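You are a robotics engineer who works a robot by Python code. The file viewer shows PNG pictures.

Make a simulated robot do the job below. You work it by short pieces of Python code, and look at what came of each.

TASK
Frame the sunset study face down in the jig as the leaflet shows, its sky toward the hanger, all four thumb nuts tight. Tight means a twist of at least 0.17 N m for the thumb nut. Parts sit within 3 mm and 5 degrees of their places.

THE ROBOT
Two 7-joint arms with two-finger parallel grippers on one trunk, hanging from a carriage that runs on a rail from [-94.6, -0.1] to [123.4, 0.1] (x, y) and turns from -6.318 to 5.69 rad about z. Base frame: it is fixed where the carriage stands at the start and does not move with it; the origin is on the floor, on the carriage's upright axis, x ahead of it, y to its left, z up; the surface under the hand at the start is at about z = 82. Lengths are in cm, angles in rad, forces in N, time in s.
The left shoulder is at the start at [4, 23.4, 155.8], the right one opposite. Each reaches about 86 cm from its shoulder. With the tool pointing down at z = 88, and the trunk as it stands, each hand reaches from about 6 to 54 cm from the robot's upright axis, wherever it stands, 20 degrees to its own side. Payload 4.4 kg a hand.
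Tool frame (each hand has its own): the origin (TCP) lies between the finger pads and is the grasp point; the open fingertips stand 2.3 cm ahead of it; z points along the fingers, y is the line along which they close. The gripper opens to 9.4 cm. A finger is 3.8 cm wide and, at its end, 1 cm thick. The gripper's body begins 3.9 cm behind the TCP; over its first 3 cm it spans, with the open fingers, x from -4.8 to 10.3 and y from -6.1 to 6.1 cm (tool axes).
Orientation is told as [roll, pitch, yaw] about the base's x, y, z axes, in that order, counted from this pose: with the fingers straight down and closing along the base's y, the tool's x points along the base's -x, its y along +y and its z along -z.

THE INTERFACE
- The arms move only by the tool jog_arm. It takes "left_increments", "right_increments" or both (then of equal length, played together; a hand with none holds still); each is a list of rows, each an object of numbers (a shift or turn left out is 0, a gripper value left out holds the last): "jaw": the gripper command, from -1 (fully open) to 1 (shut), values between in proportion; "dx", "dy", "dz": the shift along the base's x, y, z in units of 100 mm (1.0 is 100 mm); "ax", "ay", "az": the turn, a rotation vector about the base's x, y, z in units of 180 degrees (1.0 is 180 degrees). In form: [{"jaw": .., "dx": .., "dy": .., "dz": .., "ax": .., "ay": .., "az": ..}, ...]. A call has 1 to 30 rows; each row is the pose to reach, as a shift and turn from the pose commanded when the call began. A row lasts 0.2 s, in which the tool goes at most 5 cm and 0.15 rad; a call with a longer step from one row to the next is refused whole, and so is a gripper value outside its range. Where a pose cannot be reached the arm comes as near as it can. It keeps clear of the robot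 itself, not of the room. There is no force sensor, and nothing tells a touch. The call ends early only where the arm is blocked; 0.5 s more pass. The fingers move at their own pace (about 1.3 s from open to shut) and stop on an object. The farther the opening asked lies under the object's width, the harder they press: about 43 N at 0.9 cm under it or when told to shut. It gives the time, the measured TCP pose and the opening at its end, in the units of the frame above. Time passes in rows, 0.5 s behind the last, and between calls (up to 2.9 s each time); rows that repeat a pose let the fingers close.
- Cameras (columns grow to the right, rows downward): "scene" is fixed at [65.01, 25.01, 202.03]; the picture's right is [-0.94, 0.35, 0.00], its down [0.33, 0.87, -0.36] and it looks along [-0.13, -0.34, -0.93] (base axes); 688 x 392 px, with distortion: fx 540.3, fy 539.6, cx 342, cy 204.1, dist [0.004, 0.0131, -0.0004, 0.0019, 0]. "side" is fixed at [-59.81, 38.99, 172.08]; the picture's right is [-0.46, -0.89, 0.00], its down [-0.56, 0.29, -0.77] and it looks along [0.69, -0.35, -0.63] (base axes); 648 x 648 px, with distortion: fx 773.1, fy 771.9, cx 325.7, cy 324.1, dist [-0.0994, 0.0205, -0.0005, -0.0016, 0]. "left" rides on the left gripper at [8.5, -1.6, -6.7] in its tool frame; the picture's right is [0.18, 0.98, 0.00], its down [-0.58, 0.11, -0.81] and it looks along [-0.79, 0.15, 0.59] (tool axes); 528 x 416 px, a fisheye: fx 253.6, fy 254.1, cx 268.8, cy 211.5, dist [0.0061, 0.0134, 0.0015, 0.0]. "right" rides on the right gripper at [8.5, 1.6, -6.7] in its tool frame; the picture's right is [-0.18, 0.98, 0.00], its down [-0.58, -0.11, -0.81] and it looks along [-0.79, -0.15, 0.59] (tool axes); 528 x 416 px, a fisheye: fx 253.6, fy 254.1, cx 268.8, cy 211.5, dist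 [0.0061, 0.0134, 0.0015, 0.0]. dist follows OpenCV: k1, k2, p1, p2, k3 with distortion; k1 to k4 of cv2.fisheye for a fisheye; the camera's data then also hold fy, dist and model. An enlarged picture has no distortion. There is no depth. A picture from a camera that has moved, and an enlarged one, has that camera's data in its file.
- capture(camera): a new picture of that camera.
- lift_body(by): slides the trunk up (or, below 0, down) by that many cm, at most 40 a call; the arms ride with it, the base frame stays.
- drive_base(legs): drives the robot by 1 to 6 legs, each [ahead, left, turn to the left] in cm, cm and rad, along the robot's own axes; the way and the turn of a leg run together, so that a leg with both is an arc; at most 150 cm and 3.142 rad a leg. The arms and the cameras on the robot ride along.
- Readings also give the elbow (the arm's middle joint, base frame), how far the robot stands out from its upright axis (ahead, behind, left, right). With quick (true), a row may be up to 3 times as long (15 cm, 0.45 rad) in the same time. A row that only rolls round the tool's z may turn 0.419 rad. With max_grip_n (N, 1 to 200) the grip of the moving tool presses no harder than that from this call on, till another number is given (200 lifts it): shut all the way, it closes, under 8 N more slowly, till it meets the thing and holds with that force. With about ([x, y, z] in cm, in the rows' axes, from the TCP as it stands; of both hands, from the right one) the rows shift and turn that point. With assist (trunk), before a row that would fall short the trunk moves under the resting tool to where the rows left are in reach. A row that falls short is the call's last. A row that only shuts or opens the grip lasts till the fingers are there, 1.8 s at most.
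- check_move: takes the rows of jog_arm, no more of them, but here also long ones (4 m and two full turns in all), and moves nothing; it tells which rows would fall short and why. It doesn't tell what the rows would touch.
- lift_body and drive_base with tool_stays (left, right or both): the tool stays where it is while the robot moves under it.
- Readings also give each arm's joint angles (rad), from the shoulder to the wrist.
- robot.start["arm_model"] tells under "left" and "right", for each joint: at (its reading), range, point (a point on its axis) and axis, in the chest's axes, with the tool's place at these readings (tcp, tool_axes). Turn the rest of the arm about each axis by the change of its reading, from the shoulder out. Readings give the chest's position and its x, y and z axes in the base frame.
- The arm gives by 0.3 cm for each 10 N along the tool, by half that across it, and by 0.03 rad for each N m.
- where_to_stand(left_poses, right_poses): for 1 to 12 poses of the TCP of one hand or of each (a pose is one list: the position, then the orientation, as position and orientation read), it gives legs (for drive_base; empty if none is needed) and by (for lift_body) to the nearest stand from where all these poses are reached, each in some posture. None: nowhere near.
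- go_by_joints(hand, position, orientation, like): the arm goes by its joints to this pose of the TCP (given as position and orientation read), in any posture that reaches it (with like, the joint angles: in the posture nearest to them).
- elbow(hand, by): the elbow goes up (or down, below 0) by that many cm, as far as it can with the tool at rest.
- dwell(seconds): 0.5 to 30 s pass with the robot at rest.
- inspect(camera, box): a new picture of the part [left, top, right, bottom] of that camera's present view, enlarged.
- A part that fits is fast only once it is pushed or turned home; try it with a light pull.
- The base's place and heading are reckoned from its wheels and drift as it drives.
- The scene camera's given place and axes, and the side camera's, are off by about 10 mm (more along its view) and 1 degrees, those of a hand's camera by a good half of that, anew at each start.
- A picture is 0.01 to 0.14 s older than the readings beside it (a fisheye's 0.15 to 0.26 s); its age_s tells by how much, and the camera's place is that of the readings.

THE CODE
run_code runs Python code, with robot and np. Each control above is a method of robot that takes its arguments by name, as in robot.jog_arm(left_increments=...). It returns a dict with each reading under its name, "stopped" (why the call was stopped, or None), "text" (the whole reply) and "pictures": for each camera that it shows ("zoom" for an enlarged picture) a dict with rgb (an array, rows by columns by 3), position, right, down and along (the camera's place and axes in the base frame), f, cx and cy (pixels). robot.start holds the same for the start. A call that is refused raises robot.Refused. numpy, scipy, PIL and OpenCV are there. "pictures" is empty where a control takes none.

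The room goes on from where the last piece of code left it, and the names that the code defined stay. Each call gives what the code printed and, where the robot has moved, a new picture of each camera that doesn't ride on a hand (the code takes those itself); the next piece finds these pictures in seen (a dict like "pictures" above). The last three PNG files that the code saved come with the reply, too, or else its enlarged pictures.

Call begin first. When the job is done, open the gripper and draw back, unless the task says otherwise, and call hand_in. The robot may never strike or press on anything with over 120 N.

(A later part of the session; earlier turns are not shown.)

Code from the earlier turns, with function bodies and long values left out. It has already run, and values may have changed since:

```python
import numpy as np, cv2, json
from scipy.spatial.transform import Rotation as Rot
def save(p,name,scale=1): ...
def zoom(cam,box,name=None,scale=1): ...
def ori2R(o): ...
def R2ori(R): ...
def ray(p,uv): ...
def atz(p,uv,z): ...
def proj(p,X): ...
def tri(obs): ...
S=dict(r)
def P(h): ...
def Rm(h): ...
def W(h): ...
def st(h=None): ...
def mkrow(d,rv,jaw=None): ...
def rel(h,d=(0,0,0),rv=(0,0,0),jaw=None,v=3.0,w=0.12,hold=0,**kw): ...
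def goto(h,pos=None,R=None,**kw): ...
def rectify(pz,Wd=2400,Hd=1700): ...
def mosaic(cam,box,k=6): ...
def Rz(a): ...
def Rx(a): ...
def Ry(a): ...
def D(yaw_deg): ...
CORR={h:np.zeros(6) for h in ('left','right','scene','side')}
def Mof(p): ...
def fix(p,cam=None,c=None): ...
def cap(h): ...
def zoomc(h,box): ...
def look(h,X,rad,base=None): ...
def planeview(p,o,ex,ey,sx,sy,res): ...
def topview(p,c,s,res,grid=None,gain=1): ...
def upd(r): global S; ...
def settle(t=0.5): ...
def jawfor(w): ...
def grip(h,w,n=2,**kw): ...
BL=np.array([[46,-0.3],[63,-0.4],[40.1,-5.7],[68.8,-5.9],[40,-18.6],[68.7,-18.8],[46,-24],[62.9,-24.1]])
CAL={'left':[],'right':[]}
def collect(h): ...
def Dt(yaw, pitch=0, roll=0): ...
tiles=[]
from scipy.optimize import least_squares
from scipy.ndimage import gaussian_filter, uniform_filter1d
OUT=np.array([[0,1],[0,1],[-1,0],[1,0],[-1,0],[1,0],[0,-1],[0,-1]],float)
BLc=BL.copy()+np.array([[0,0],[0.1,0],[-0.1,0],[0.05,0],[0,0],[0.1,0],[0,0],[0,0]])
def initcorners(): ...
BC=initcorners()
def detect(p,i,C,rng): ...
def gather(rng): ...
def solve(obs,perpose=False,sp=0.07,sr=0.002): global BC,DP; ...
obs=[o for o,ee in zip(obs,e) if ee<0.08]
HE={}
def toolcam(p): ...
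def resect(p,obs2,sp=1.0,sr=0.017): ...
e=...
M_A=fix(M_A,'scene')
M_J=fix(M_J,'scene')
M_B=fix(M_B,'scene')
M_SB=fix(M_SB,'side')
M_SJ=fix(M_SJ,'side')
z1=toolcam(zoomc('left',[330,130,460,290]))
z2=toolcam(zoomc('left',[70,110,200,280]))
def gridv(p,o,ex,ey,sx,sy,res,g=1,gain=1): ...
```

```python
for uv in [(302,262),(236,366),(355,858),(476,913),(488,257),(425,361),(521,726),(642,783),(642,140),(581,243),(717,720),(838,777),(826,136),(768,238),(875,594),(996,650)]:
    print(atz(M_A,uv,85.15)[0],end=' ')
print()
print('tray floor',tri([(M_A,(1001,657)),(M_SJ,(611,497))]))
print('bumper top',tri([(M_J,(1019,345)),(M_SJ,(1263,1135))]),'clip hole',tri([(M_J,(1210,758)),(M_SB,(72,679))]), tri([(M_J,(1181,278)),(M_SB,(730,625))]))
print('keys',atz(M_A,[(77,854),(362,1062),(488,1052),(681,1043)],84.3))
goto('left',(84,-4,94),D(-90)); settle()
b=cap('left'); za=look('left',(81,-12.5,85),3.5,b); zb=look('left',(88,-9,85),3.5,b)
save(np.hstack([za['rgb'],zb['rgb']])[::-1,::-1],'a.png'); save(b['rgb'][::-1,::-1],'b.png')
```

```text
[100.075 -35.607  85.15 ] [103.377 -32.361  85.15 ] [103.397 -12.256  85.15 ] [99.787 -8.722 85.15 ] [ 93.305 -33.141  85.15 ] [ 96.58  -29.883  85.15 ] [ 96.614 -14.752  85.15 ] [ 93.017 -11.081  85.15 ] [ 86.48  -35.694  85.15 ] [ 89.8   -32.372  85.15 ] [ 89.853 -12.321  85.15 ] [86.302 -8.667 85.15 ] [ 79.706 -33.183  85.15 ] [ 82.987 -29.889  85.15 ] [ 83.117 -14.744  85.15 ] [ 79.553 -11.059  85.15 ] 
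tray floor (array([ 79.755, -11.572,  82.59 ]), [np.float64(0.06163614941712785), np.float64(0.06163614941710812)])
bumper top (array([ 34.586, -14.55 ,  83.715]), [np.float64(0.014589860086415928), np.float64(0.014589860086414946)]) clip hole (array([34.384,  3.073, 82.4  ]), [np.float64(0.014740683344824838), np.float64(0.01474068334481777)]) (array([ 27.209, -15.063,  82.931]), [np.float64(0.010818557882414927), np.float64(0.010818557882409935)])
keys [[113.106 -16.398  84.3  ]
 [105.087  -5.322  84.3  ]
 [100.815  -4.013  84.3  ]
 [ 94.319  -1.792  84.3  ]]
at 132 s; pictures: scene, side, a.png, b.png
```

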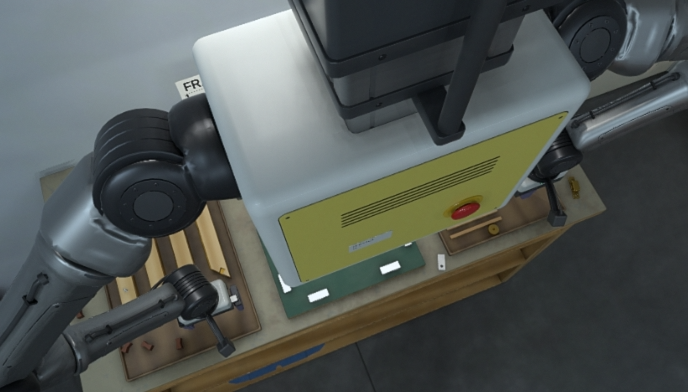

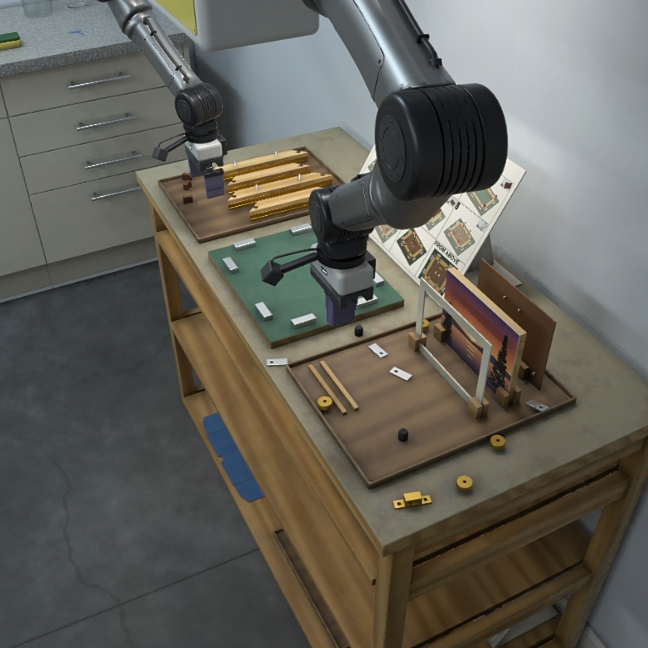

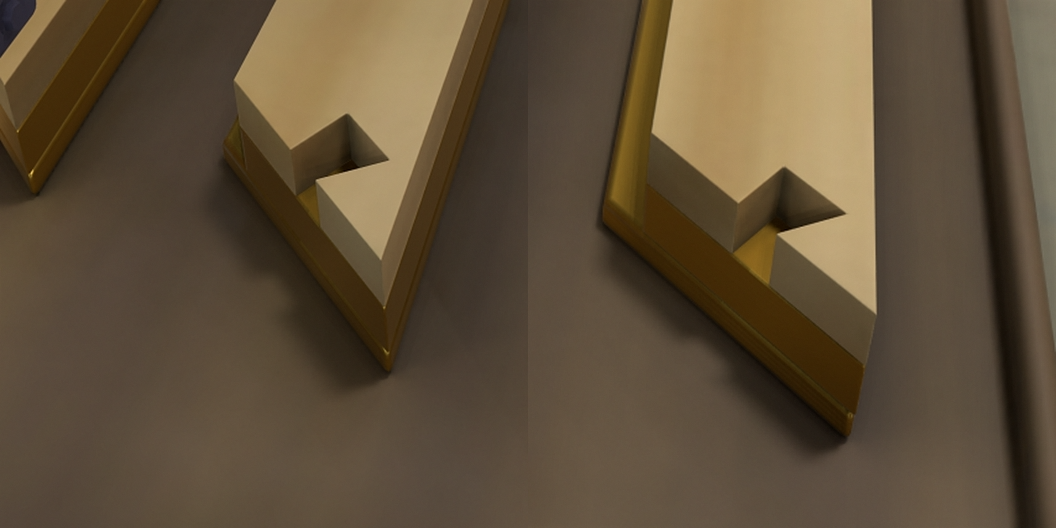

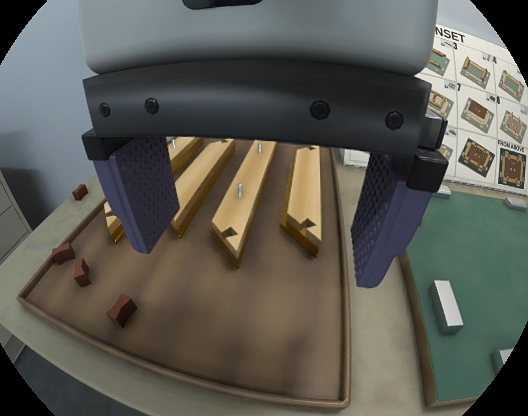

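```python
def pproj(p,X):
    X=np.asarray(X,float).reshape(-1,3)
    if 'dist' in p: return proj(p,X)
    c=(X-p['position'])@np.array([p['right'],p['down'],p['along']]).T
    return c[:,:2]/np.maximum(c[:,2:],1e-6)*p['f']+[p['cx'],p['cy']]
def hidden(p,X):
    if p['cam'] not in HE: return np.zeros(len(X),bool)
    t=toolcam(p); Xt=(X-p['position'])@Mof(p)@Mof(t).T+t['position']; o=t['position']; d=Xt-o; w=p['w']/2
    out=np.zeros(len(X),bool)
    for lo,hi in (((-2.02,w-0.05,-4),(2.02,w+1.1,2.36)),((-2.02,-w-1.1,-4),(2.02,-w+0.05,2.36)),((-2.05,w,-4),(2.05,w+1.8,0)),((-2.05,-w-1.8,-4),(2.05,-w,0)),((-3,-6.6,-20),(2.5,6.6,-3.7))):
        with np.errstate(divide='ignore',invalid='ignore'):
            a=(np.array(lo)-o)/d;b=(np.array(hi)-o)/d
        t0=np.minimum(a,b).max(1);t1=np.maximum(a,b).min(1); out|=(t0<t1)&(t0<1.0)&(t1>0)
    return out
def pieces(segs,n):
    segs=np.asarray(segs,float); idx=np.repeat(np.arange(len(segs)),n); k=np.concatenate([np.arange(m) for m in n]); nn=np.repeat(n,n)
    A=segs[idx,0];Dd=segs[idx,1]-A
    return A+Dd*((k+0.12)/nn)[:,None],A+Dd*((k+0.88)/nn)[:,None],idx
def findedges(p,A,B,rng,thr=0.1,hide=True):
    if 'sq' not in p: p['sq']=cv2.GaussianBlur(np.sqrt(p['rgb'].astype(np.float32)+5),(0,0),0.8)
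    C=(A+B)/2; a=pproj(p,A);b=pproj(p,B);c=pproj(p,C); t=b-a; ln=np.linalg.norm(t,axis=1); t/=np.maximum(ln,1e-9)[:,None]; nrm=np.c_[-t[:,1],t[:,0]]
    v=C-p['position']; dist=np.linalg.norm(v,axis=1); e=np.cross(v,B-A); e/=np.linalg.norm(e,axis=1)[:,None]
    s=np.abs(((pproj(p,C+0.01*e)-c)*nrm).sum(1))/0.01
    Hh,Ww=p['rgb'].shape[:2]
    ok=(np.minimum(a,b)>4).all(1)&(np.maximum(a,b)<[Ww-5,Hh-5]).all(1)&(v@p['along']>1)&(ln>1.5)
    if hide: ok&=~(hidden(p,A)|hidden(p,B))
    res=[]
    for i in np.where(ok)[0]:
        R_=int(max(3,rng*s[i]))+1; off=np.arange(-R_-1,R_+2); al=np.linspace(-.5,.5,int(np.clip(ln[i]/1.5,3,25)))
        uv=(c[i]+al[:,None,None]*ln[i]*t[i]+off[None,:,None]*nrm[i]).astype(np.float32)
        pr=cv2.remap(p['sq'],uv[...,0],uv[...,1],cv2.INTER_LINEAR,borderMode=cv2.BORDER_REPLICATE).mean(0)
        g=np.linalg.norm(pr[2:]-pr[:-2],axis=1)/2; oo=off[1:-1]
        pk=np.where((g[1:-1]>=g[:-2])&(g[1:-1]>g[2:])&(g[1:-1]>thr))[0]+1
        if not len(pk): continue
        k=pk[np.argmax(np.sqrt(g[pk])*np.exp(-0.7*(oo[pk]/R_)**2))]
        sub=0.5*(g[k-1]-g[k+1])/(g[k-1]-2*g[k]+g[k+1])
        res.append((i,*(c[i]+(oo[k]+sub)*nrm[i]),*nrm[i],s[i]))
    return np.array(res).reshape(-1,6)
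def edgefit(pics,model,x0,sig,rngs=(0.4,0.2,0.1,0.06),step=0.6,thr=0.1,camfn=None,hide=True,verbose=True):
    """model(x)->segments; camfn(p,x,j)->picture with moved camera"""
    x0=np.array(x0,float);x=x0.copy();sig=np.array(sig,float)
    sg=np.asarray(model(x0)); n=np.maximum(1,np.round(np.linalg.norm(sg[:,1]-sg[:,0],axis=1)/step)).astype(int)
    cf=camfn or (lambda p,x,j:p)
    for p in pics:
        if 'sq' not in p: p['sq']=cv2.GaussianBlur(np.sqrt(p['rgb'].astype(np.float32)+5),(0,0),0.8)
    for rng in rngs:
        A,B,idx=pieces(model(x),n); E=[findedges(cf(p,x,j),A,B,rng,thr,hide) for j,p in enumerate(pics)]
        def f(y):
            xx=x0+y*sig; A,B,_=pieces(model(xx),n); C=(A+B)/2; o=[]
            for j,(p,e) in enumerate(zip(pics,E)):
                if len(e): o.append(((pproj(cf(p,xx,j),C[e[:,0].astype(int)])-e[:,1:3])*e[:,3:5]).sum(1)/e[:,5])
            o=np.concatenate(o) if o else np.zeros(0); fs=max(0.012,rng/5)
            u=o/fs; return np.r_[np.sign(u)*np.sqrt(np.log1p(u*u))*fs/0.02,y],o
        s=least_squares(lambda y:f(y)[0],(x-x0)/sig,max_nfev=25); x=x0+s.x*sig
    o=f(s.x)[1]; sd=np.sqrt(np.diag(np.linalg.inv(s.jac.T@s.jac)))*sig
    if verbose: print('fit n',len(o),'inl',int((abs(o)<0.03).sum()),'med %.3f'%np.median(abs(o)) if len(o) else None,'x',x,'sd',sd)
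    global LASTFIT; LASTFIT=dict(n=len(o),inl=int((abs(o)<0.03).sum()),sd=sd)
    return x
def overlay(p,segs,col=(255,0,0),gain=1,flip=None,alpha=0.6):
    im=np.clip(p['rgb']*float(gain),0,255).astype(np.uint8); ov=im.copy()
    for A,B in segs:
        X=np.linspace(A,B,8)
        if ((X-p['position'])@p['along']).min()<0.5: continue
        uv=pproj(p,X)
        if abs(uv).max()<1e4: cv2.polylines(ov,[np.round(uv*16).astype(np.int32)],False,col,1,cv2.LINE_AA,4)
    im=cv2.addWeighted(im,1-alpha,ov,alpha,0)
    if flip is None: flip=p['cam'] in HE
    return np.ascontiguousarray(im[::-1,::-1]) if flip else im
def poly(pts,closed=True):
    pts=np.array(pts,float); return np.stack([pts,np.roll(pts,-1,0)],1)[:None if closed else -1]
def place(segs,pos,yaw=0,tilt=(0,0)):
    return np.asarray(segs)@(Rot.from_rotvec([tilt[0],tilt[1],0]).as_matrix()@Rz(yaw)).T+np.array(pos)
def show(ims,name='a.png',cols=3,size=None):
    ims=[im['rgb'][::-1,::-1] if isinstance(im,dict) and im['cam'] in HE else (im['rgb'] if isinstance(im,dict) else im) for im in ims]
    if size: ims=[cv2.resize(np.ascontiguousarray(i),None,fx=size/max(i.shape[:2]),fy=size/max(i.shape[:2]),interpolation=cv2.INTER_AREA) for i in ims]
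    h=max(i.shape[0] for i in ims);w=max(i.shape[1] for i in ims); cols=min(cols,len(ims)); rows=-(-len(ims)//cols)
    o=np.zeros((h*rows,w*cols,3),np.uint8)
    for k,i in enumerate(ims): o[k//cols*h:k//cols*h+i.shape[0],k%cols*w:k%cols*w+i.shape[1]]=i
    save(o,name)
# rail: origin at the middle of the outer top edge, x along, y inward
def railtop(L,w,c=2.2,a=0.42,b=0.68,d=1.22):
    pts=[]; s2=np.sqrt(.5)
    half=[np.array([L/2,0.])]; m=np.array([-s2,s2]); nn=np.array([-s2,-s2]); o=half[0]
    half+=[o+m*(c-a),o+m*(c-b)+nn*d,o+m*(c+b)+nn*d,o+m*(c+a),np.array([L/2-w,w])]
    pts=half+[q*[-1,1] for q in half[::-1]]
    return poly(np.c_[np.array(pts),np.zeros(len(pts))])
V=[za,zb]
for pos,yaw in (((90,-8,92),-135),((90,-16,93),-180),((84,-22,93),-90)):
    goto('left',pos,D(yaw)); settle(); b=cap('left')
    for X in ((81,-12.5,85),(88,-10.5,85),(81,-31.5,85),(88,-34,85)):
        u,v=proj(b,X)[0]
        if 30<u<500 and 20<v<240 and not hidden(b,np.array([X]))[0]: V.append(look('left',X,3.5,b))
print(len(V))
def m2(x): return np.concatenate([place(railtop(x[7],x[9],*x[10:14]),(x[0],x[1],x[6]),x[2]),place(railtop(x[8],x[9],*x[10:14]),(x[3],x[4],x[6]),x[5])])
def percam(p,x,j,k=14): 
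    q=dict(p); q['position']=p['position']+x[k+3*VI[j]:k+3*VI[j]+3]; return q
VI=np.unique([tuple(v['o0']) for v in V],axis=0,return_inverse=True)[1].ravel()
x=edgefit(V,m2,[79.63,-22.1,-np.pi/2,86.4,-22.15,-np.pi/2,85.15,22,27,3.4,2.5,0.42,0.68,1.22]+[0]*12,[.3,.3,.02,.3,.3,.02,.3,.3,.3,.2,.3,.1,.1,.2]+[0.05]*12,camfn=percam,rngs=(0.4,0.3,0.15,0.08,0.05))
show([overlay(percam(v,x,j),m2(x)) for j,v in enumerate(V)][:8],cols=4,size=380)
```

```text
9
fit n 235 inl 235 med 0.002 x [ 79.628 -22.347  -1.57   86.434 -22.34   -1.571  85.119  21.739  26.748   3.292   2.309   0.389   0.644   1.114   0.004  -0.011   0.047  -0.025
   0.036  -0.031  -0.      0.006  -0.003   0.021  -0.019  -0.012] sd [0.033 0.045 0.001 0.026 0.046 0.    0.041 0.052 0.061 0.009 0.009 0.01  0.01  0.008 0.03  0.036 0.028 0.031 0.039 0.031 0.029 0.03  0.028 0.033
 0.034 0.028]
at 141 s; pictures: scene, side, a.png
```

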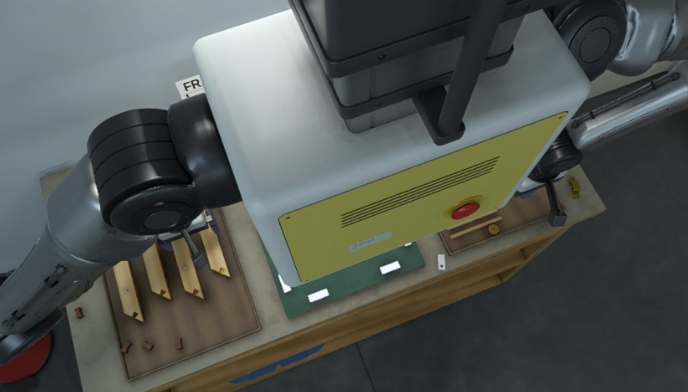

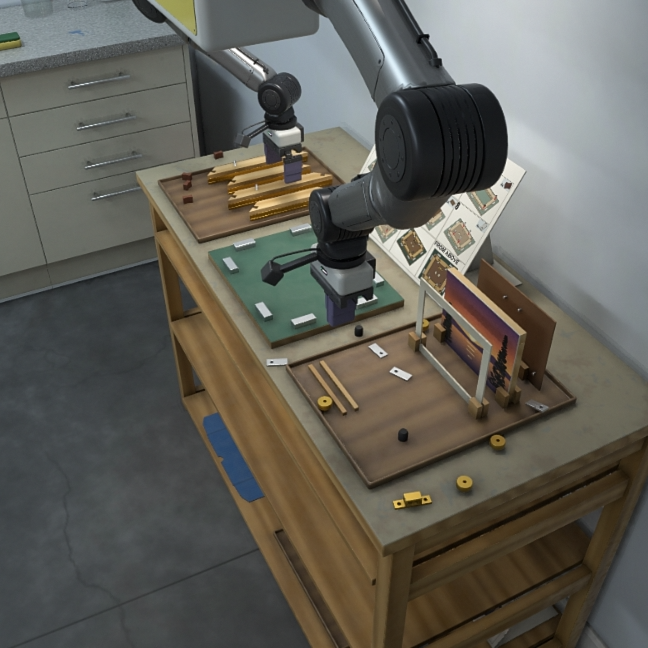

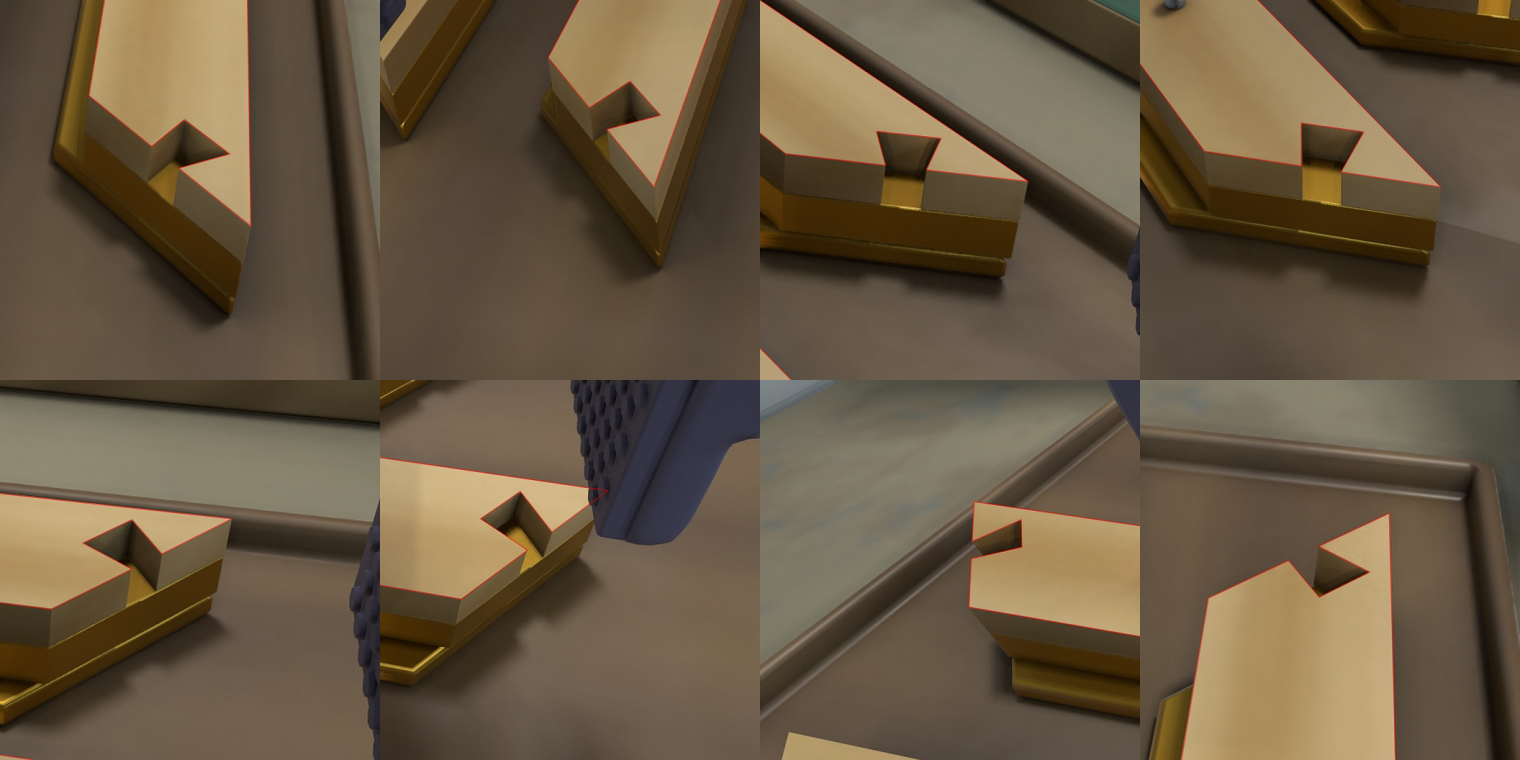

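```python
RL,RS,RW=26.75,21.74,3.29; PK=(2.309,0.389,0.644,1.114); xr=x.copy()
s2=np.sqrt(.5)
tip=np.array([x[3],x[4]+RL/2,0]); ex=np.array([s2,-s2,0])
v=percam(V[3],x,3); im=np.clip(planeview(v,tip+ex*2.8+[0,0,84],ex,(0,0,1),3.5,1.8,130)*1.6,0,255).astype(np.uint8)
for z in np.arange(82.4,85.7,0.2): yv=int((85.8-z)*130); cv2.line(im,(0,yv),(30,yv),(0,255,255),1); cv2.putText(im,'%.1f'%z,(32,yv+4),0,0.4,(255,255,0),1)
for t in np.arange(0,6.2,0.5): xv=int((t+0.7)*130); cv2.line(im,(xv,440),(xv,468),(0,255,255),1); cv2.putText(im,'%.2f'%(t*s2),(xv,436),0,0.4,(255,255,0),1)
save(im,'a.png')
JC=np.array([54.356,-12.355]); ZB=85.007
def blocktop(i,wd=1.65):
    a,b=BC[i]; v=np.r_[OUT[i],0]; return np.array([[a,b],[a,a-wd*v],[b,b-wd*v]])
BTOP=np.concatenate([blocktop(i,1.55) for i in range(8)])
def withdp(h,j,z):
    q=fix(z); e=DP[0 if h=='left' else 1,j]; M=Rot.from_rotvec(e[:3]).as_matrix()@Mof(q); q['position']=q['position']+e[3:]; q['right'],q['down'],q['along']=M.T; return q
ims=[]
for j,i in ((3,2),(3,4),(2,2)):
    q=withdp('left',j,CAL['left'][j][1][i])
pics=[(withdp(h,j,z),i) for h in CAL for j,(b,zs) in enumerate(CAL[h]) for i,z in zs.items()]
# end face of block 3 (its +y end), seen from +y
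q=withdp('left',1,CAL['left'][1][1][3]); im1=gridv(q,(68.5,-3.643,84.4),(1,0,0),(0,0,1),1.6,1.1,200,0.2,1.5)
q=withdp('left',3,CAL['left'][3][1][1]); im2=gridv(q,(65.045,-0.7,84.4),(0,1,0),(0,0,1),1.6,1.1,200,0.2,1.5)
save(np.hstack([im1,im2]),'b.png')
```

```text
at 141 s; pictures: a.png, b.png
```

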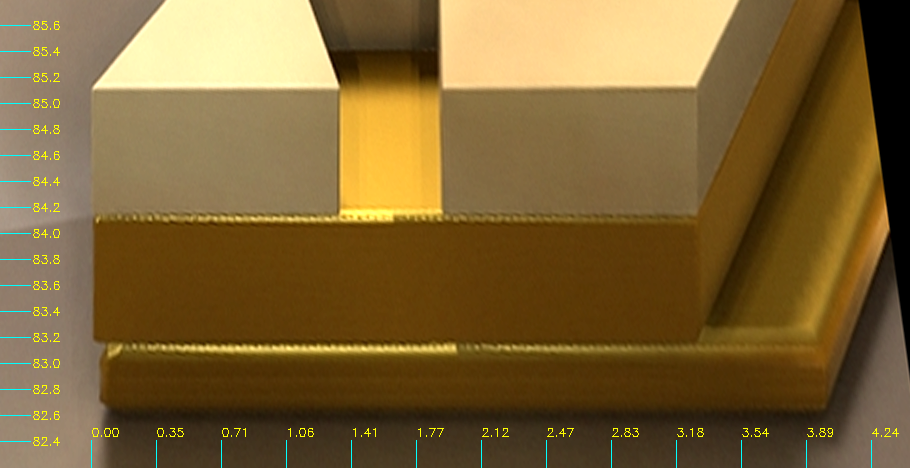

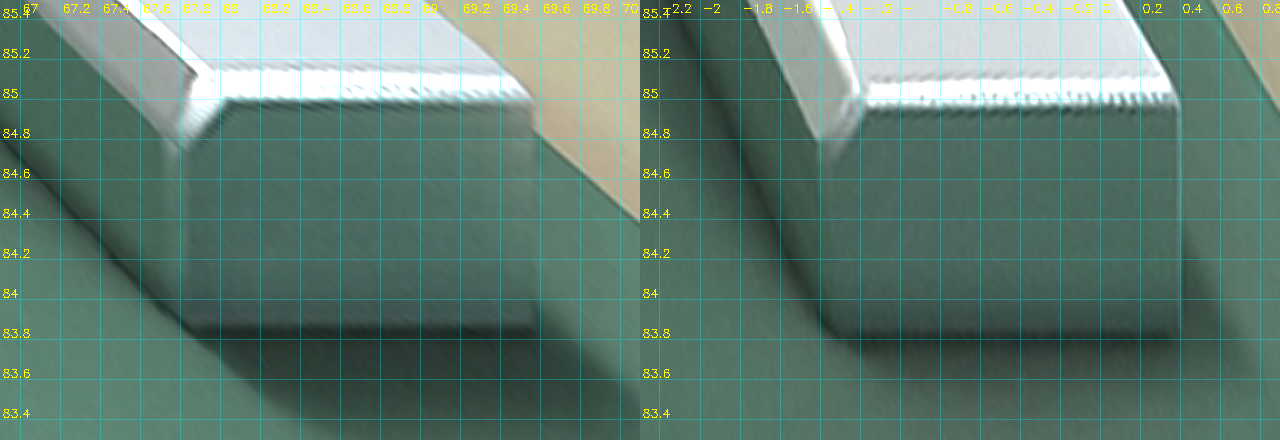

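```python
HE['left']=(HE['left'][0],np.array([8.467,-1.617,-6.70])); HE['right']=(HE['right'][0],np.array([8.467,1.617,-6.70]))
ZJ=83.79; ZF=ZJ+2.5
def toolfrom(p):
    t=toolcam(p); R=Mof(p)@Mof(t).T; return p['position']-R@t['position'],R
def pose(h,b=None):
    b=b or cap(h); t,R=toolfrom(b); dR=Rot.from_matrix(b['Rt']@R.T).as_rotvec()
    return (t+b['tcp'])/2, Rot.from_rotvec(dR/2).as_matrix()@R
def yawof(R): return np.arctan2(-R[1,0],-R[0,0])
def moveto(h,pos,R=None,it=2,tol=0.04,**kw):
    for i in range(it):
        t,Rc=pose(h); d=np.array(pos,float)-t; rv=np.zeros(3) if R is None else Rot.from_matrix(R@Rc.T).as_rotvec()
        if i and np.linalg.norm(d)<0.12 and np.linalg.norm(rv)<0.004: break
        r=rel(h,d,rv,hold=1,**kw)
        if r.get('stopped') or 'short' in r['text']: raise RuntimeError('move failed')
    return r
def movecam(p,x):
    q=dict(p); M=Rot.from_rotvec(x[:3]).as_matrix()@Mof(p); q['position']=p['position']+x[3:6]; q['right'],q['down'],q['along']=M.T; return q
def visible(b,X,m=20):
    u,v=proj(b,X)[0]; return m<u<528-m and m*0.6<v<300 and np.hypot(u-268,v-211)<272 and not hidden(b,np.array([X],float))[0]
def looks(h,pts,rad,b=None,nmax=6):
    b=b or cap(h); pts=[np.array(X,float) for X in pts if visible(b,X)]
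    pts.sort(key=lambda X:np.linalg.norm(X-b['position']))
    return [look(h,X,rad,b) for X in pts[:nmax]]
BCEN=np.array([BC[i].mean(0)-0.8*np.r_[OUT[i],0] for i in range(8)])
LM={'blocks':BTOP}
def lmsegs(): return np.concatenate(list(LM.values()))
def locate(h,extra=(),pts=None,nmax=4,rngs=(0.3,0.15,0.07,0.05)):
    b=cap(h); pics=looks(h,BCEN if pts is None else pts,3.2,b,nmax)+list(extra); sg=lmsegs()
    x=edgefit(pics,lambda x:sg,np.zeros(6),[0.0015]*3+[0.07]*3,camfn=lambda p,x,j:movecam(p,x),rngs=rngs,verbose=False)
    t,R=toolfrom(movecam(b,x)); print(' locate',h,t,'rpy',R2ori(R),'d',x[3:],'inl',LASTFIT['inl'],'/',LASTFIT['n'])
    return t,R,x,b
def stud_circle(c,r=0.25,n=12): 
    a=np.arange(n)*2*np.pi/n; return poly(np.c_[c[0]+r*np.cos(a),c[1]+r*np.sin(a),np.full(n,c[2])])
circ=stud_circle
grip('left',5.6,max_grip_n=30)
moveto('left',(88.08,-22.34,90.5),D(-90)); settle()
b=cap('left'); z=zoomc('left',[140,10,420,270])
x=edgefit([z],lambda x:place(railtop(RL,RW,*PK),(x[0],x[1],x[3]),x[2]),[86.434,-22.34,-np.pi/2,85.12],[.2,.2,.02,.05]); print(pose('left',b),W('left'))
show([overlay(z,place(railtop(RL,RW,*PK),(x[0],x[1],x[3]),x[2]))])
```

```text
fit n 78 inl 78 med 0.004 x [ 86.381 -22.24   -1.572  85.179] sd [0.005 0.035 0.    0.019]
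(array([ 87.872, -22.306,  90.398]), array([[ 0.004,  1.   , -0.001],
       [ 1.   , -0.004,  0.002],
       [ 0.002, -0.001, -1.   ]])) 5.57
at 145 s; pictures: scene, side, a.png
```

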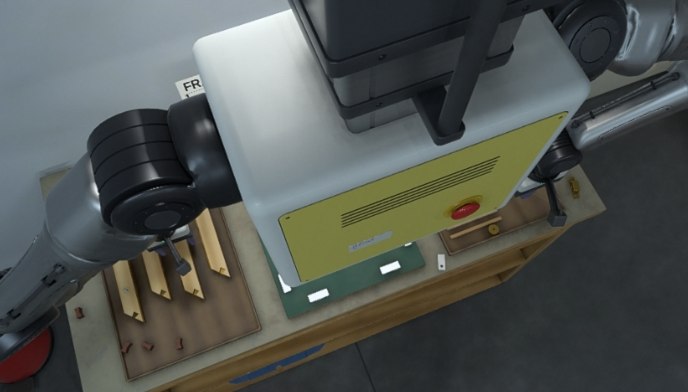

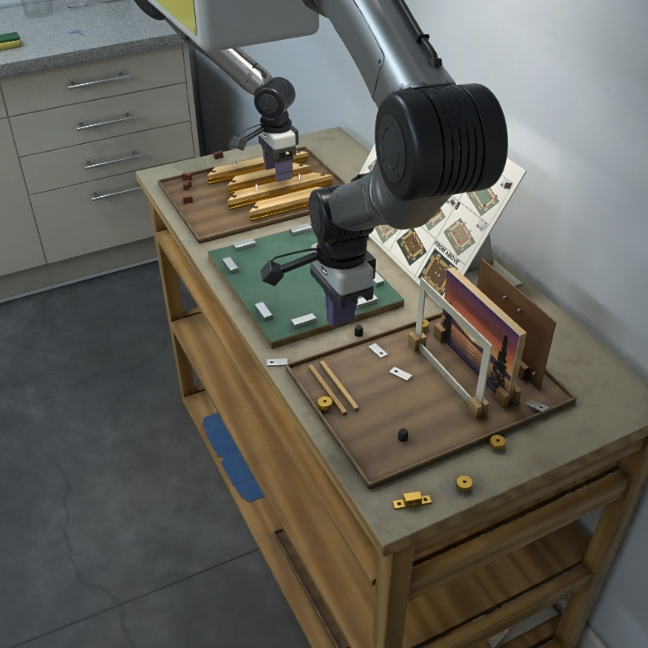

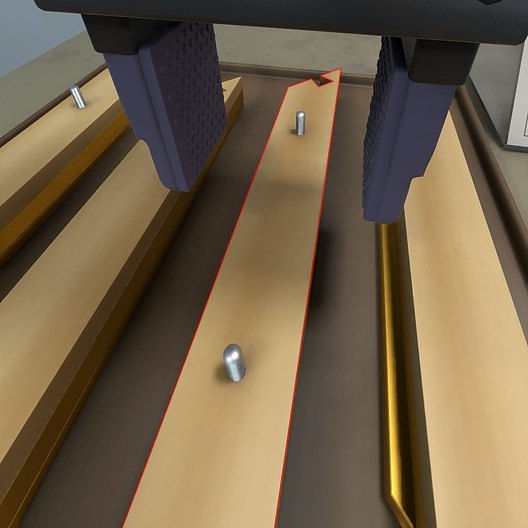

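```python
sg=place(railtop(RL,RW,*PK),(86.434,-22.34,85.12),-np.pi/2)
def gauge():
    z=zoomc('left',[140,10,420,270])
    x=edgefit([z],lambda x:sg,np.zeros(6),[0.0015]*3+[0.07]*3,camfn=lambda p,x,j:movecam(p,x),verbose=False)
    return toolfrom(movecam(z,x)),toolfrom(z)[0]
c=0
for d in (0,0.1,0.1,0.1,0.1,-0.1,-0.1,-0.1,-0.1,-0.5,0.5,0.05,0.05):
    rel('left',(d,0,0),hold=1); c+=d; (t,R),tc=gauge()
    print('%.2f'%c,'vis',t,R2ori(R),'cam',tc,'tcp',P('left'),'chest',S['chest position'])
```

```text
0.00 vis [ 87.863 -22.4    90.382] [-0.001  0.001 -1.574] cam [ 87.814 -22.323  90.437] tcp [ 87.95 -22.29  90.36] chest [52.38, 0.05, 152.69]
0.10 vis [ 87.885 -22.361  90.408] [-0.003  0.001 -1.573] cam [ 87.938 -22.206  90.467] tcp [ 88.03 -22.11  90.5 ] chest [52.39, 0.05, 152.69]
0.20 vis [ 88.008 -22.313  90.407] [-0.002  0.002 -1.573] cam [ 87.928 -22.206  90.457] tcp [ 88.02 -22.11  90.5 ] chest [52.38, 0.05, 152.69]
0.30 vis [ 88.034 -22.358  90.372] [-0.002  0.002 -1.574] cam [ 88.152 -22.308  90.331] tcp [ 88.23 -22.31  90.45] chest [52.39, 0.05, 152.69]
0.40 vis [ 88.192 -22.383  90.406] [-0.001  0.001 -1.573] cam [ 88.142 -22.319  90.332] tcp [ 88.22 -22.31  90.45] chest [52.38, 0.05, 152.69]
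0.30 vis [ 88.184 -22.358  90.405] [ 0.     0.    -1.574] cam [ 88.138 -22.335  90.451] tcp [ 88.16 -22.29  90.43] chest [52.38, 0.05, 152.69]
0.20 vis [ 88.094 -22.358  90.409] [-0.001  0.002 -1.573] cam [ 88.016 -22.265  90.498] tcp [ 87.88 -22.34  90.38] chest [52.38, 0.05, 152.69]
0.10 vis [ 88.001 -22.342  90.399] [-0.001  0.002 -1.573] cam [ 88.017 -22.265  90.497] tcp [ 87.88 -22.33  90.39] chest [52.38, 0.05, 152.69]
0.00 vis [ 87.863 -22.335  90.403] [-0.002  0.001 -1.573] cam [ 87.864 -22.158  90.491] tcp [ 87.82 -22.22  90.34] chest [52.38, 0.06, 152.69]
-0.50 vis [ 87.472 -22.364  90.378] [-0.001  0.002 -1.572] cam [ 87.314 -22.296  90.428] tcp [ 87.29 -22.17  90.28] chest [52.38, 0.05, 152.69]
0.00 vis [ 87.86  -22.347  90.375] [-0.003  0.002 -1.574] cam [ 87.78  -22.271  90.491] tcp [ 87.84 -22.33  90.37] chest [52.38, 0.05, 152.69]
0.05 vis [ 87.837 -22.341  90.341] [-0.003  0.002 -1.573] cam [ 87.771 -22.27   90.481] tcp [ 87.83 -22.33  90.36] chest [52.38, 0.05, 152.69]
0.10 vis [ 87.859 -22.399  90.299] [-0.001  0.001 -1.574] cam [ 87.855 -22.395  90.35 ] tcp [ 87.8  -22.36  90.27] chest [52.38, 0.05, 152.69]
at 152 s; pictures: scene, side, 500_zoom.png, 502_zoom.png, 504_zoom.png
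```

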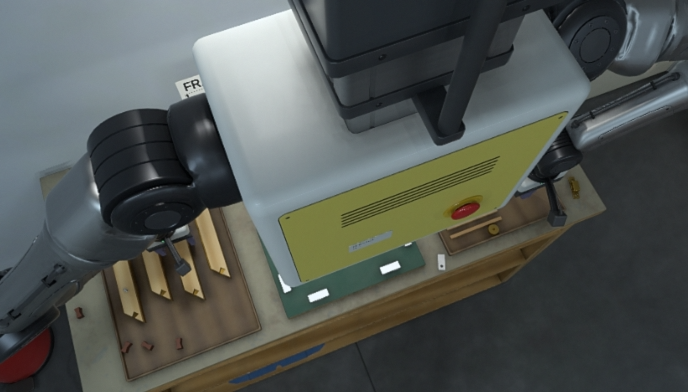

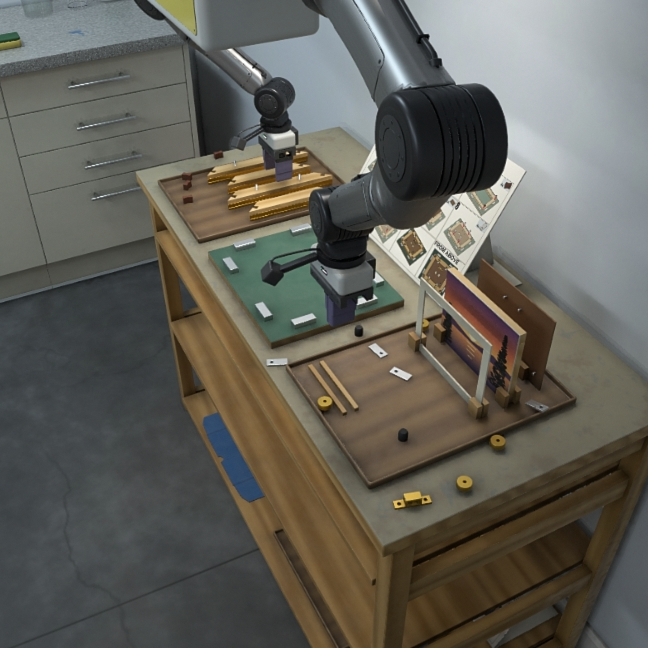

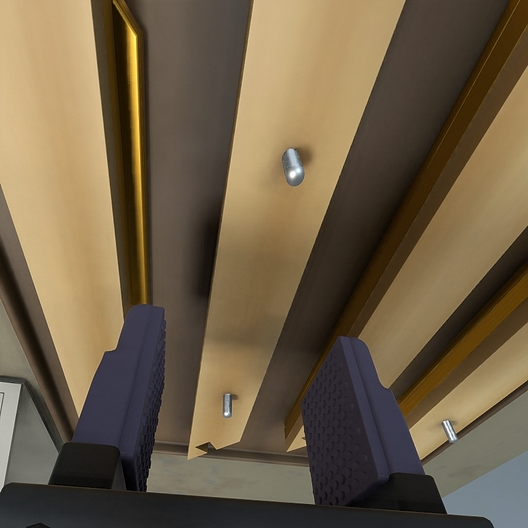

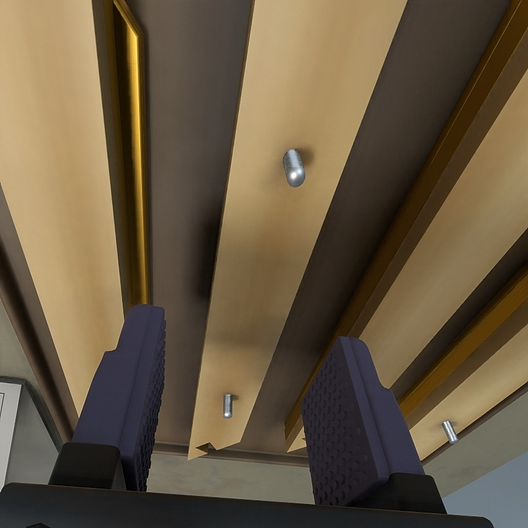

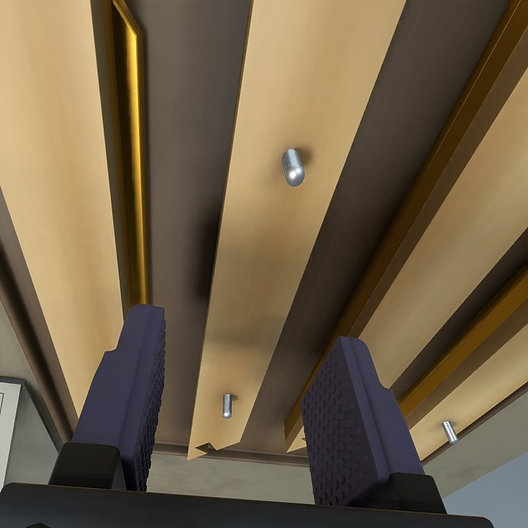

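```python
def shut(h,N,n=3):
    r=upd(robot.jog_arm(**{h+'_increments':[{'jaw':1.0}]*n},max_grip_n=N)); w0=W(h)
    for i in range(4):
        settle()
        if abs(W(h)-w0)<0.015: break
        w0=W(h)
    return W(h)
def dummy(): save(np.zeros((8,8,3),np.uint8),'z.png')
(t,R),_=gauge()
rel('left',(88.08-t[0],-22.34-t[1],86.0-t[2]),Rot.from_matrix(D(-90)@R.T).as_rotvec(),v=1.2,hold=1)
print(pose('left')[0]); print('w',shut('left',30)); t1,R1=pose('left'); print(t1,R2ori(R1))
zA=zoomc('left',[140,0,420,270])
rel('left',(0,0,6),v=1.0,hold=1); print(W('left'))
zB=zoomc('left',[140,0,420,270])
# rail in the tool frame
def T(t,R): M=np.eye(4);M[:3,:3]=R;M[:3,3]=t;return M
def ap(M,X): return np.asarray(X)@M[:3,:3].T+M[:3,3]
def dT(x): return T(x[:3],Rot.from_rotvec(x[3:6]).as_matrix())
def inhand(pics,segs,G0,sig,**kw):
    tp=[toolcam(p) for p in pics]
    x=edgefit(tp,lambda x:ap(G0@dT(x),segs),np.zeros(6),sig,**kw); G=G0@dT(x)
    return G,[overlay(p,ap(G,segs),gain=1.2) for p in tp]
G0=np.linalg.inv(T(t1,R1))@T((86.434,-22.34,85.12),Rz(-np.pi/2))
G,ov=inhand([zB],railtop(RL,RW,*PK),G0,[0.04,.2,.04,.01,.005,.01]); print(G)
show([zA]+ov)
```

```text
[ 88.165 -22.199  86.012]
w 3.24
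[ 88.176 -22.169  86.012] [-0.002 -0.    -1.573]
3.24
fit n 28 inl 26 med 0.002 x [ 0.     0.068  0.021  0.004  0.002 -0.001] sd [0.04  0.012 0.03  0.008 0.004 0.002]
[[-1.     0.001 -0.002 -0.174]
 [ 0.001  1.    -0.007 -1.672]
 [ 0.002 -0.007 -1.     0.875]
 [ 0.     0.     0.     1.   ]]
at 157 s; pictures: scene, side, a.png
```

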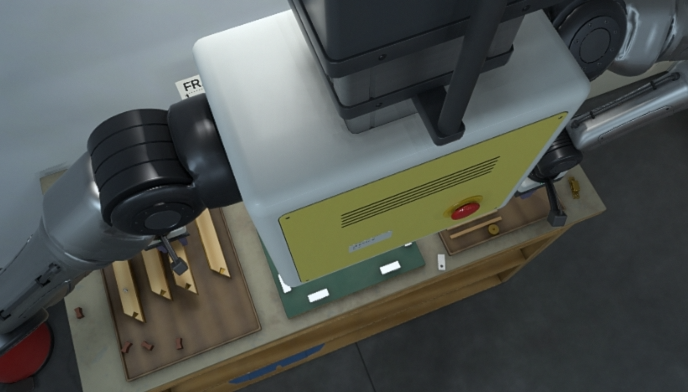

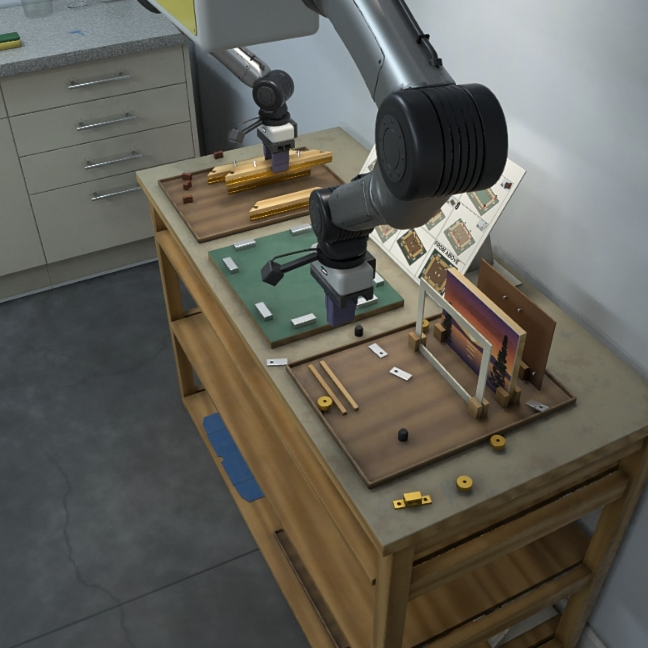

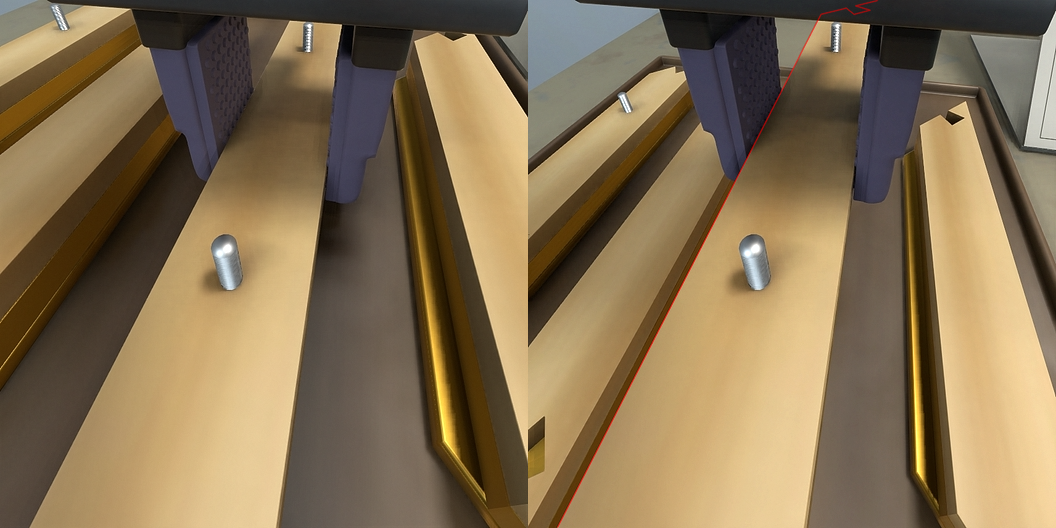

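```python
G=T(G[:3,3],np.diag([-1.,1,-1]))
def toolfor(Tw,G): M=Tw@np.linalg.inv(G); return M[:3,3],M[:3,:3]
goto('left',(88,-11,93)); goto('left',(62,-12,93),D(-45)); goto('left',(54.4,-15,92),D(0)); st('left')
TG=T((JC[0],JC[1]-RS/2,ZF),np.eye(3))
t,R=toolfor(TG,G)
moveto('left',t+[0,0.35,1.8],R); st('left')
goto('right',(32,-8,96),D(-40)); settle(); st('right')
def observe(h,segs,Tw,pts,rad=3.5,sig=(.2,.2,.2,.005,.005,.01),**kw):
    t,R,xc,b=locate(h); pics=[movecam(p,xc) for p in looks(h,pts,rad,b)]
    x=edgefit(pics,lambda x:ap(Tw@dT(x),segs),np.zeros(6),sig,**kw); M=Tw@dT(x)
    print(' seen at',M[:3,3],Rot.from_matrix(M[:3,:3]).as_rotvec())
    return M,[overlay(p,ap(M,segs),gain=1.2) for p in pics]
tl,Rl,_,b=locate('left'); Tw=T(tl,Rl)@G; print(Tw[:3,3],Rot.from_matrix(Tw[:3,:3]).as_rotvec())
sgL=railtop(RL,RW,*PK)
M,ov=observe('right',sgL,Tw,ap(Tw,[(-11.5,1.5,0),(11.5,1.5,0),(-4,1.5,0)]))
show(ov+[b],size=400,cols=4)
```

```text
left [ 54.32 -14.91  91.79] [ 0.    -0.004  0.002] w 3.24 elb [74.59, 8.62, 117.24] q [-0.41, 0.026, -0.679, 1.71, -0.243, -1.379, 2.26]
 base [52.09, 0.19, -1.569] out [27.1, 16.7, 30.6, 66.5] chest [52.38, 0.15, 152.61] t 162.7
left [ 54.27 -21.17  88.83] [ 0.002 -0.004  0.004] w 3.24 elb [73.2, 2.96, 115.74] q [-0.257, -0.023, -0.627, 1.527, -0.175, -1.337, 2.225]
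 base [52.09, 0.19, -1.569] out [27.1, 11.0, 30.1, 66.5] chest [52.41, 0.07, 152.69] t 164.4
right [32.27 -8.06 96.02] [ 0.002 -0.001 -0.699] w 0.01 elb [3.03, -1.45, 125.49] q [-0.138, 0.838, -1.274, 2.093, 0.087, -1.251, 0.473]
 base [52.09, 0.19, -1.569] out [27.1, 11.0, 30.1, 56.7] chest [52.4, 0.06, 152.71] t 166.9
 locate left [ 54.148 -21.142  88.872] rpy [ 0.004 -0.006  0.005] d [ 0.087 -0.045  0.013] inl 13 / 13
[ 54.335 -22.811  87.992] [ 0.004 -0.006  0.005]
 locate right [32.138 -8.045 96.074] rpy [ 0.    -0.    -0.698] d [-0.013 -0.016  0.063] inl 37 / 39
fit n 0 inl 0 None x [0. 0. 0. 0. 0. 0.] sd [0.2   0.2   0.2   0.005 0.005 0.01 ]
 seen at [ 54.335 -22.811  87.992] [ 0.004 -0.006  0.005]
at 167 s; pictures: scene, side, a.png
```

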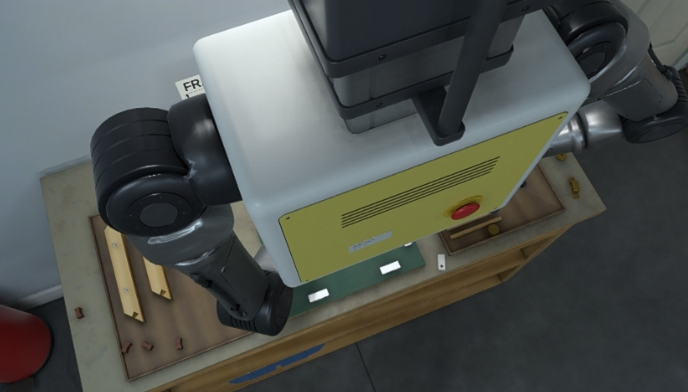

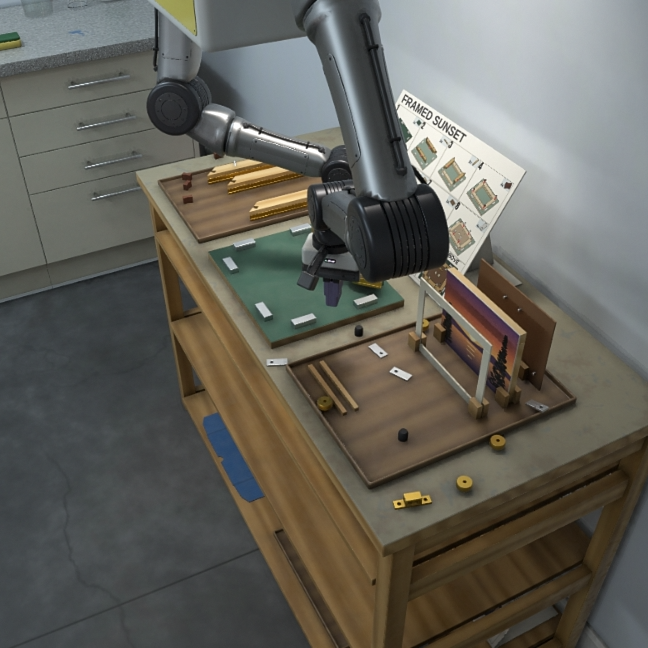

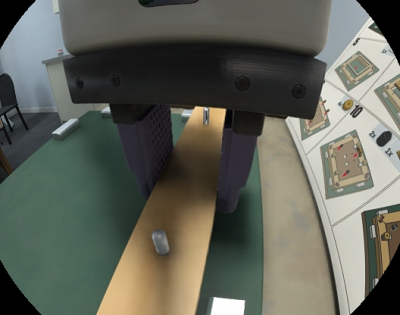

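```python
grip('right',9.42); goto('right',(34,-12,95),Dt(-35,10)); settle()
M,ov=observe('right',sgL,Tw,ap(Tw,[(-11.5,1.5,0),(11.5,1.5,0),(-4,1.5,0)]))
show(ov+[cap('right')],size=400,cols=4)
```

```text
locate right [ 33.92  -11.904  95.134] rpy [-0.004  0.175 -0.615] d [-0.172 -0.114 -0.012] inl 39 / 39
fit n 0 inl 0 None x [0. 0. 0. 0. 0. 0.] sd [0.2   0.2   0.2   0.005 0.005 0.01 ]
 seen at [ 54.335 -22.811  87.992] [ 0.004 -0.006  0.005]
at 170 s; pictures: scene, side, a.png
```

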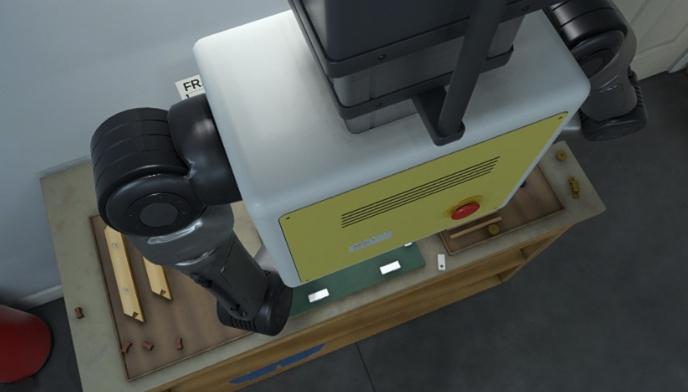

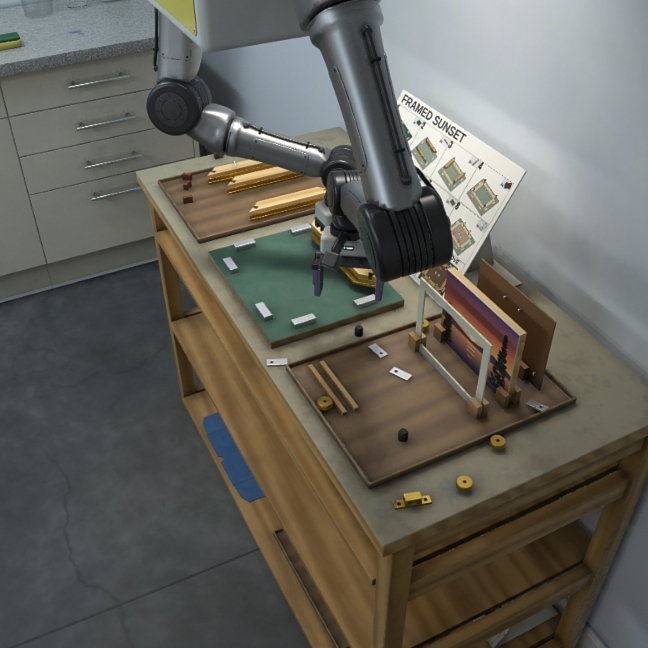

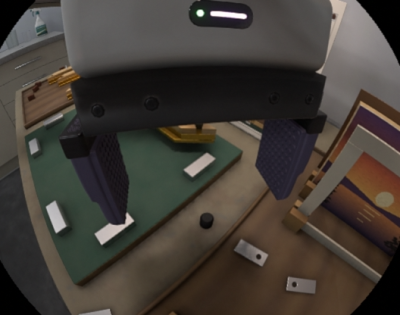

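```python
def aimpose(h,X,yaw,dep,dist):
    """tool pose whose camera looks at X between the fingertips, from azimuth yaw(deg, looking direction), depression dep, distance dist"""
    R=Dt(yaw,dep-48); c=HE[h][1]+HE[h][0]@CORR[h][3:]; v=np.array([0,0,3.0])-c; v/=np.linalg.norm(v)
    return np.array(X,float)-R@(c+v*dist),R
t,R=aimpose('right',(42,-21.5,86),-35,42,24); print(t)
goto('right',t,R); settle()
M,ov=observe('right',sgL,Tw,ap(Tw,[(-11.5,1.5,0),(11.5,1.5,0),(-4,1.5,0)]))
show(ov+[cap('right')],size=400,cols=4)
```

```text
[ 36.31  -15.675  96.408]
 locate right [ 36.151 -15.724  96.336] rpy [-0.    -0.104 -0.614] d [-0.048  0.022  0.059] inl 46 / 48
fit n 67 inl 67 med 0.003 x [-0.042 -0.028  0.042 -0.     0.     0.001] sd [0.057 0.059 0.061 0.004 0.004 0.004]
 seen at [ 54.294 -22.839  88.033] [ 0.004 -0.006  0.006]
at 172 s; pictures: scene, side, a.png
```

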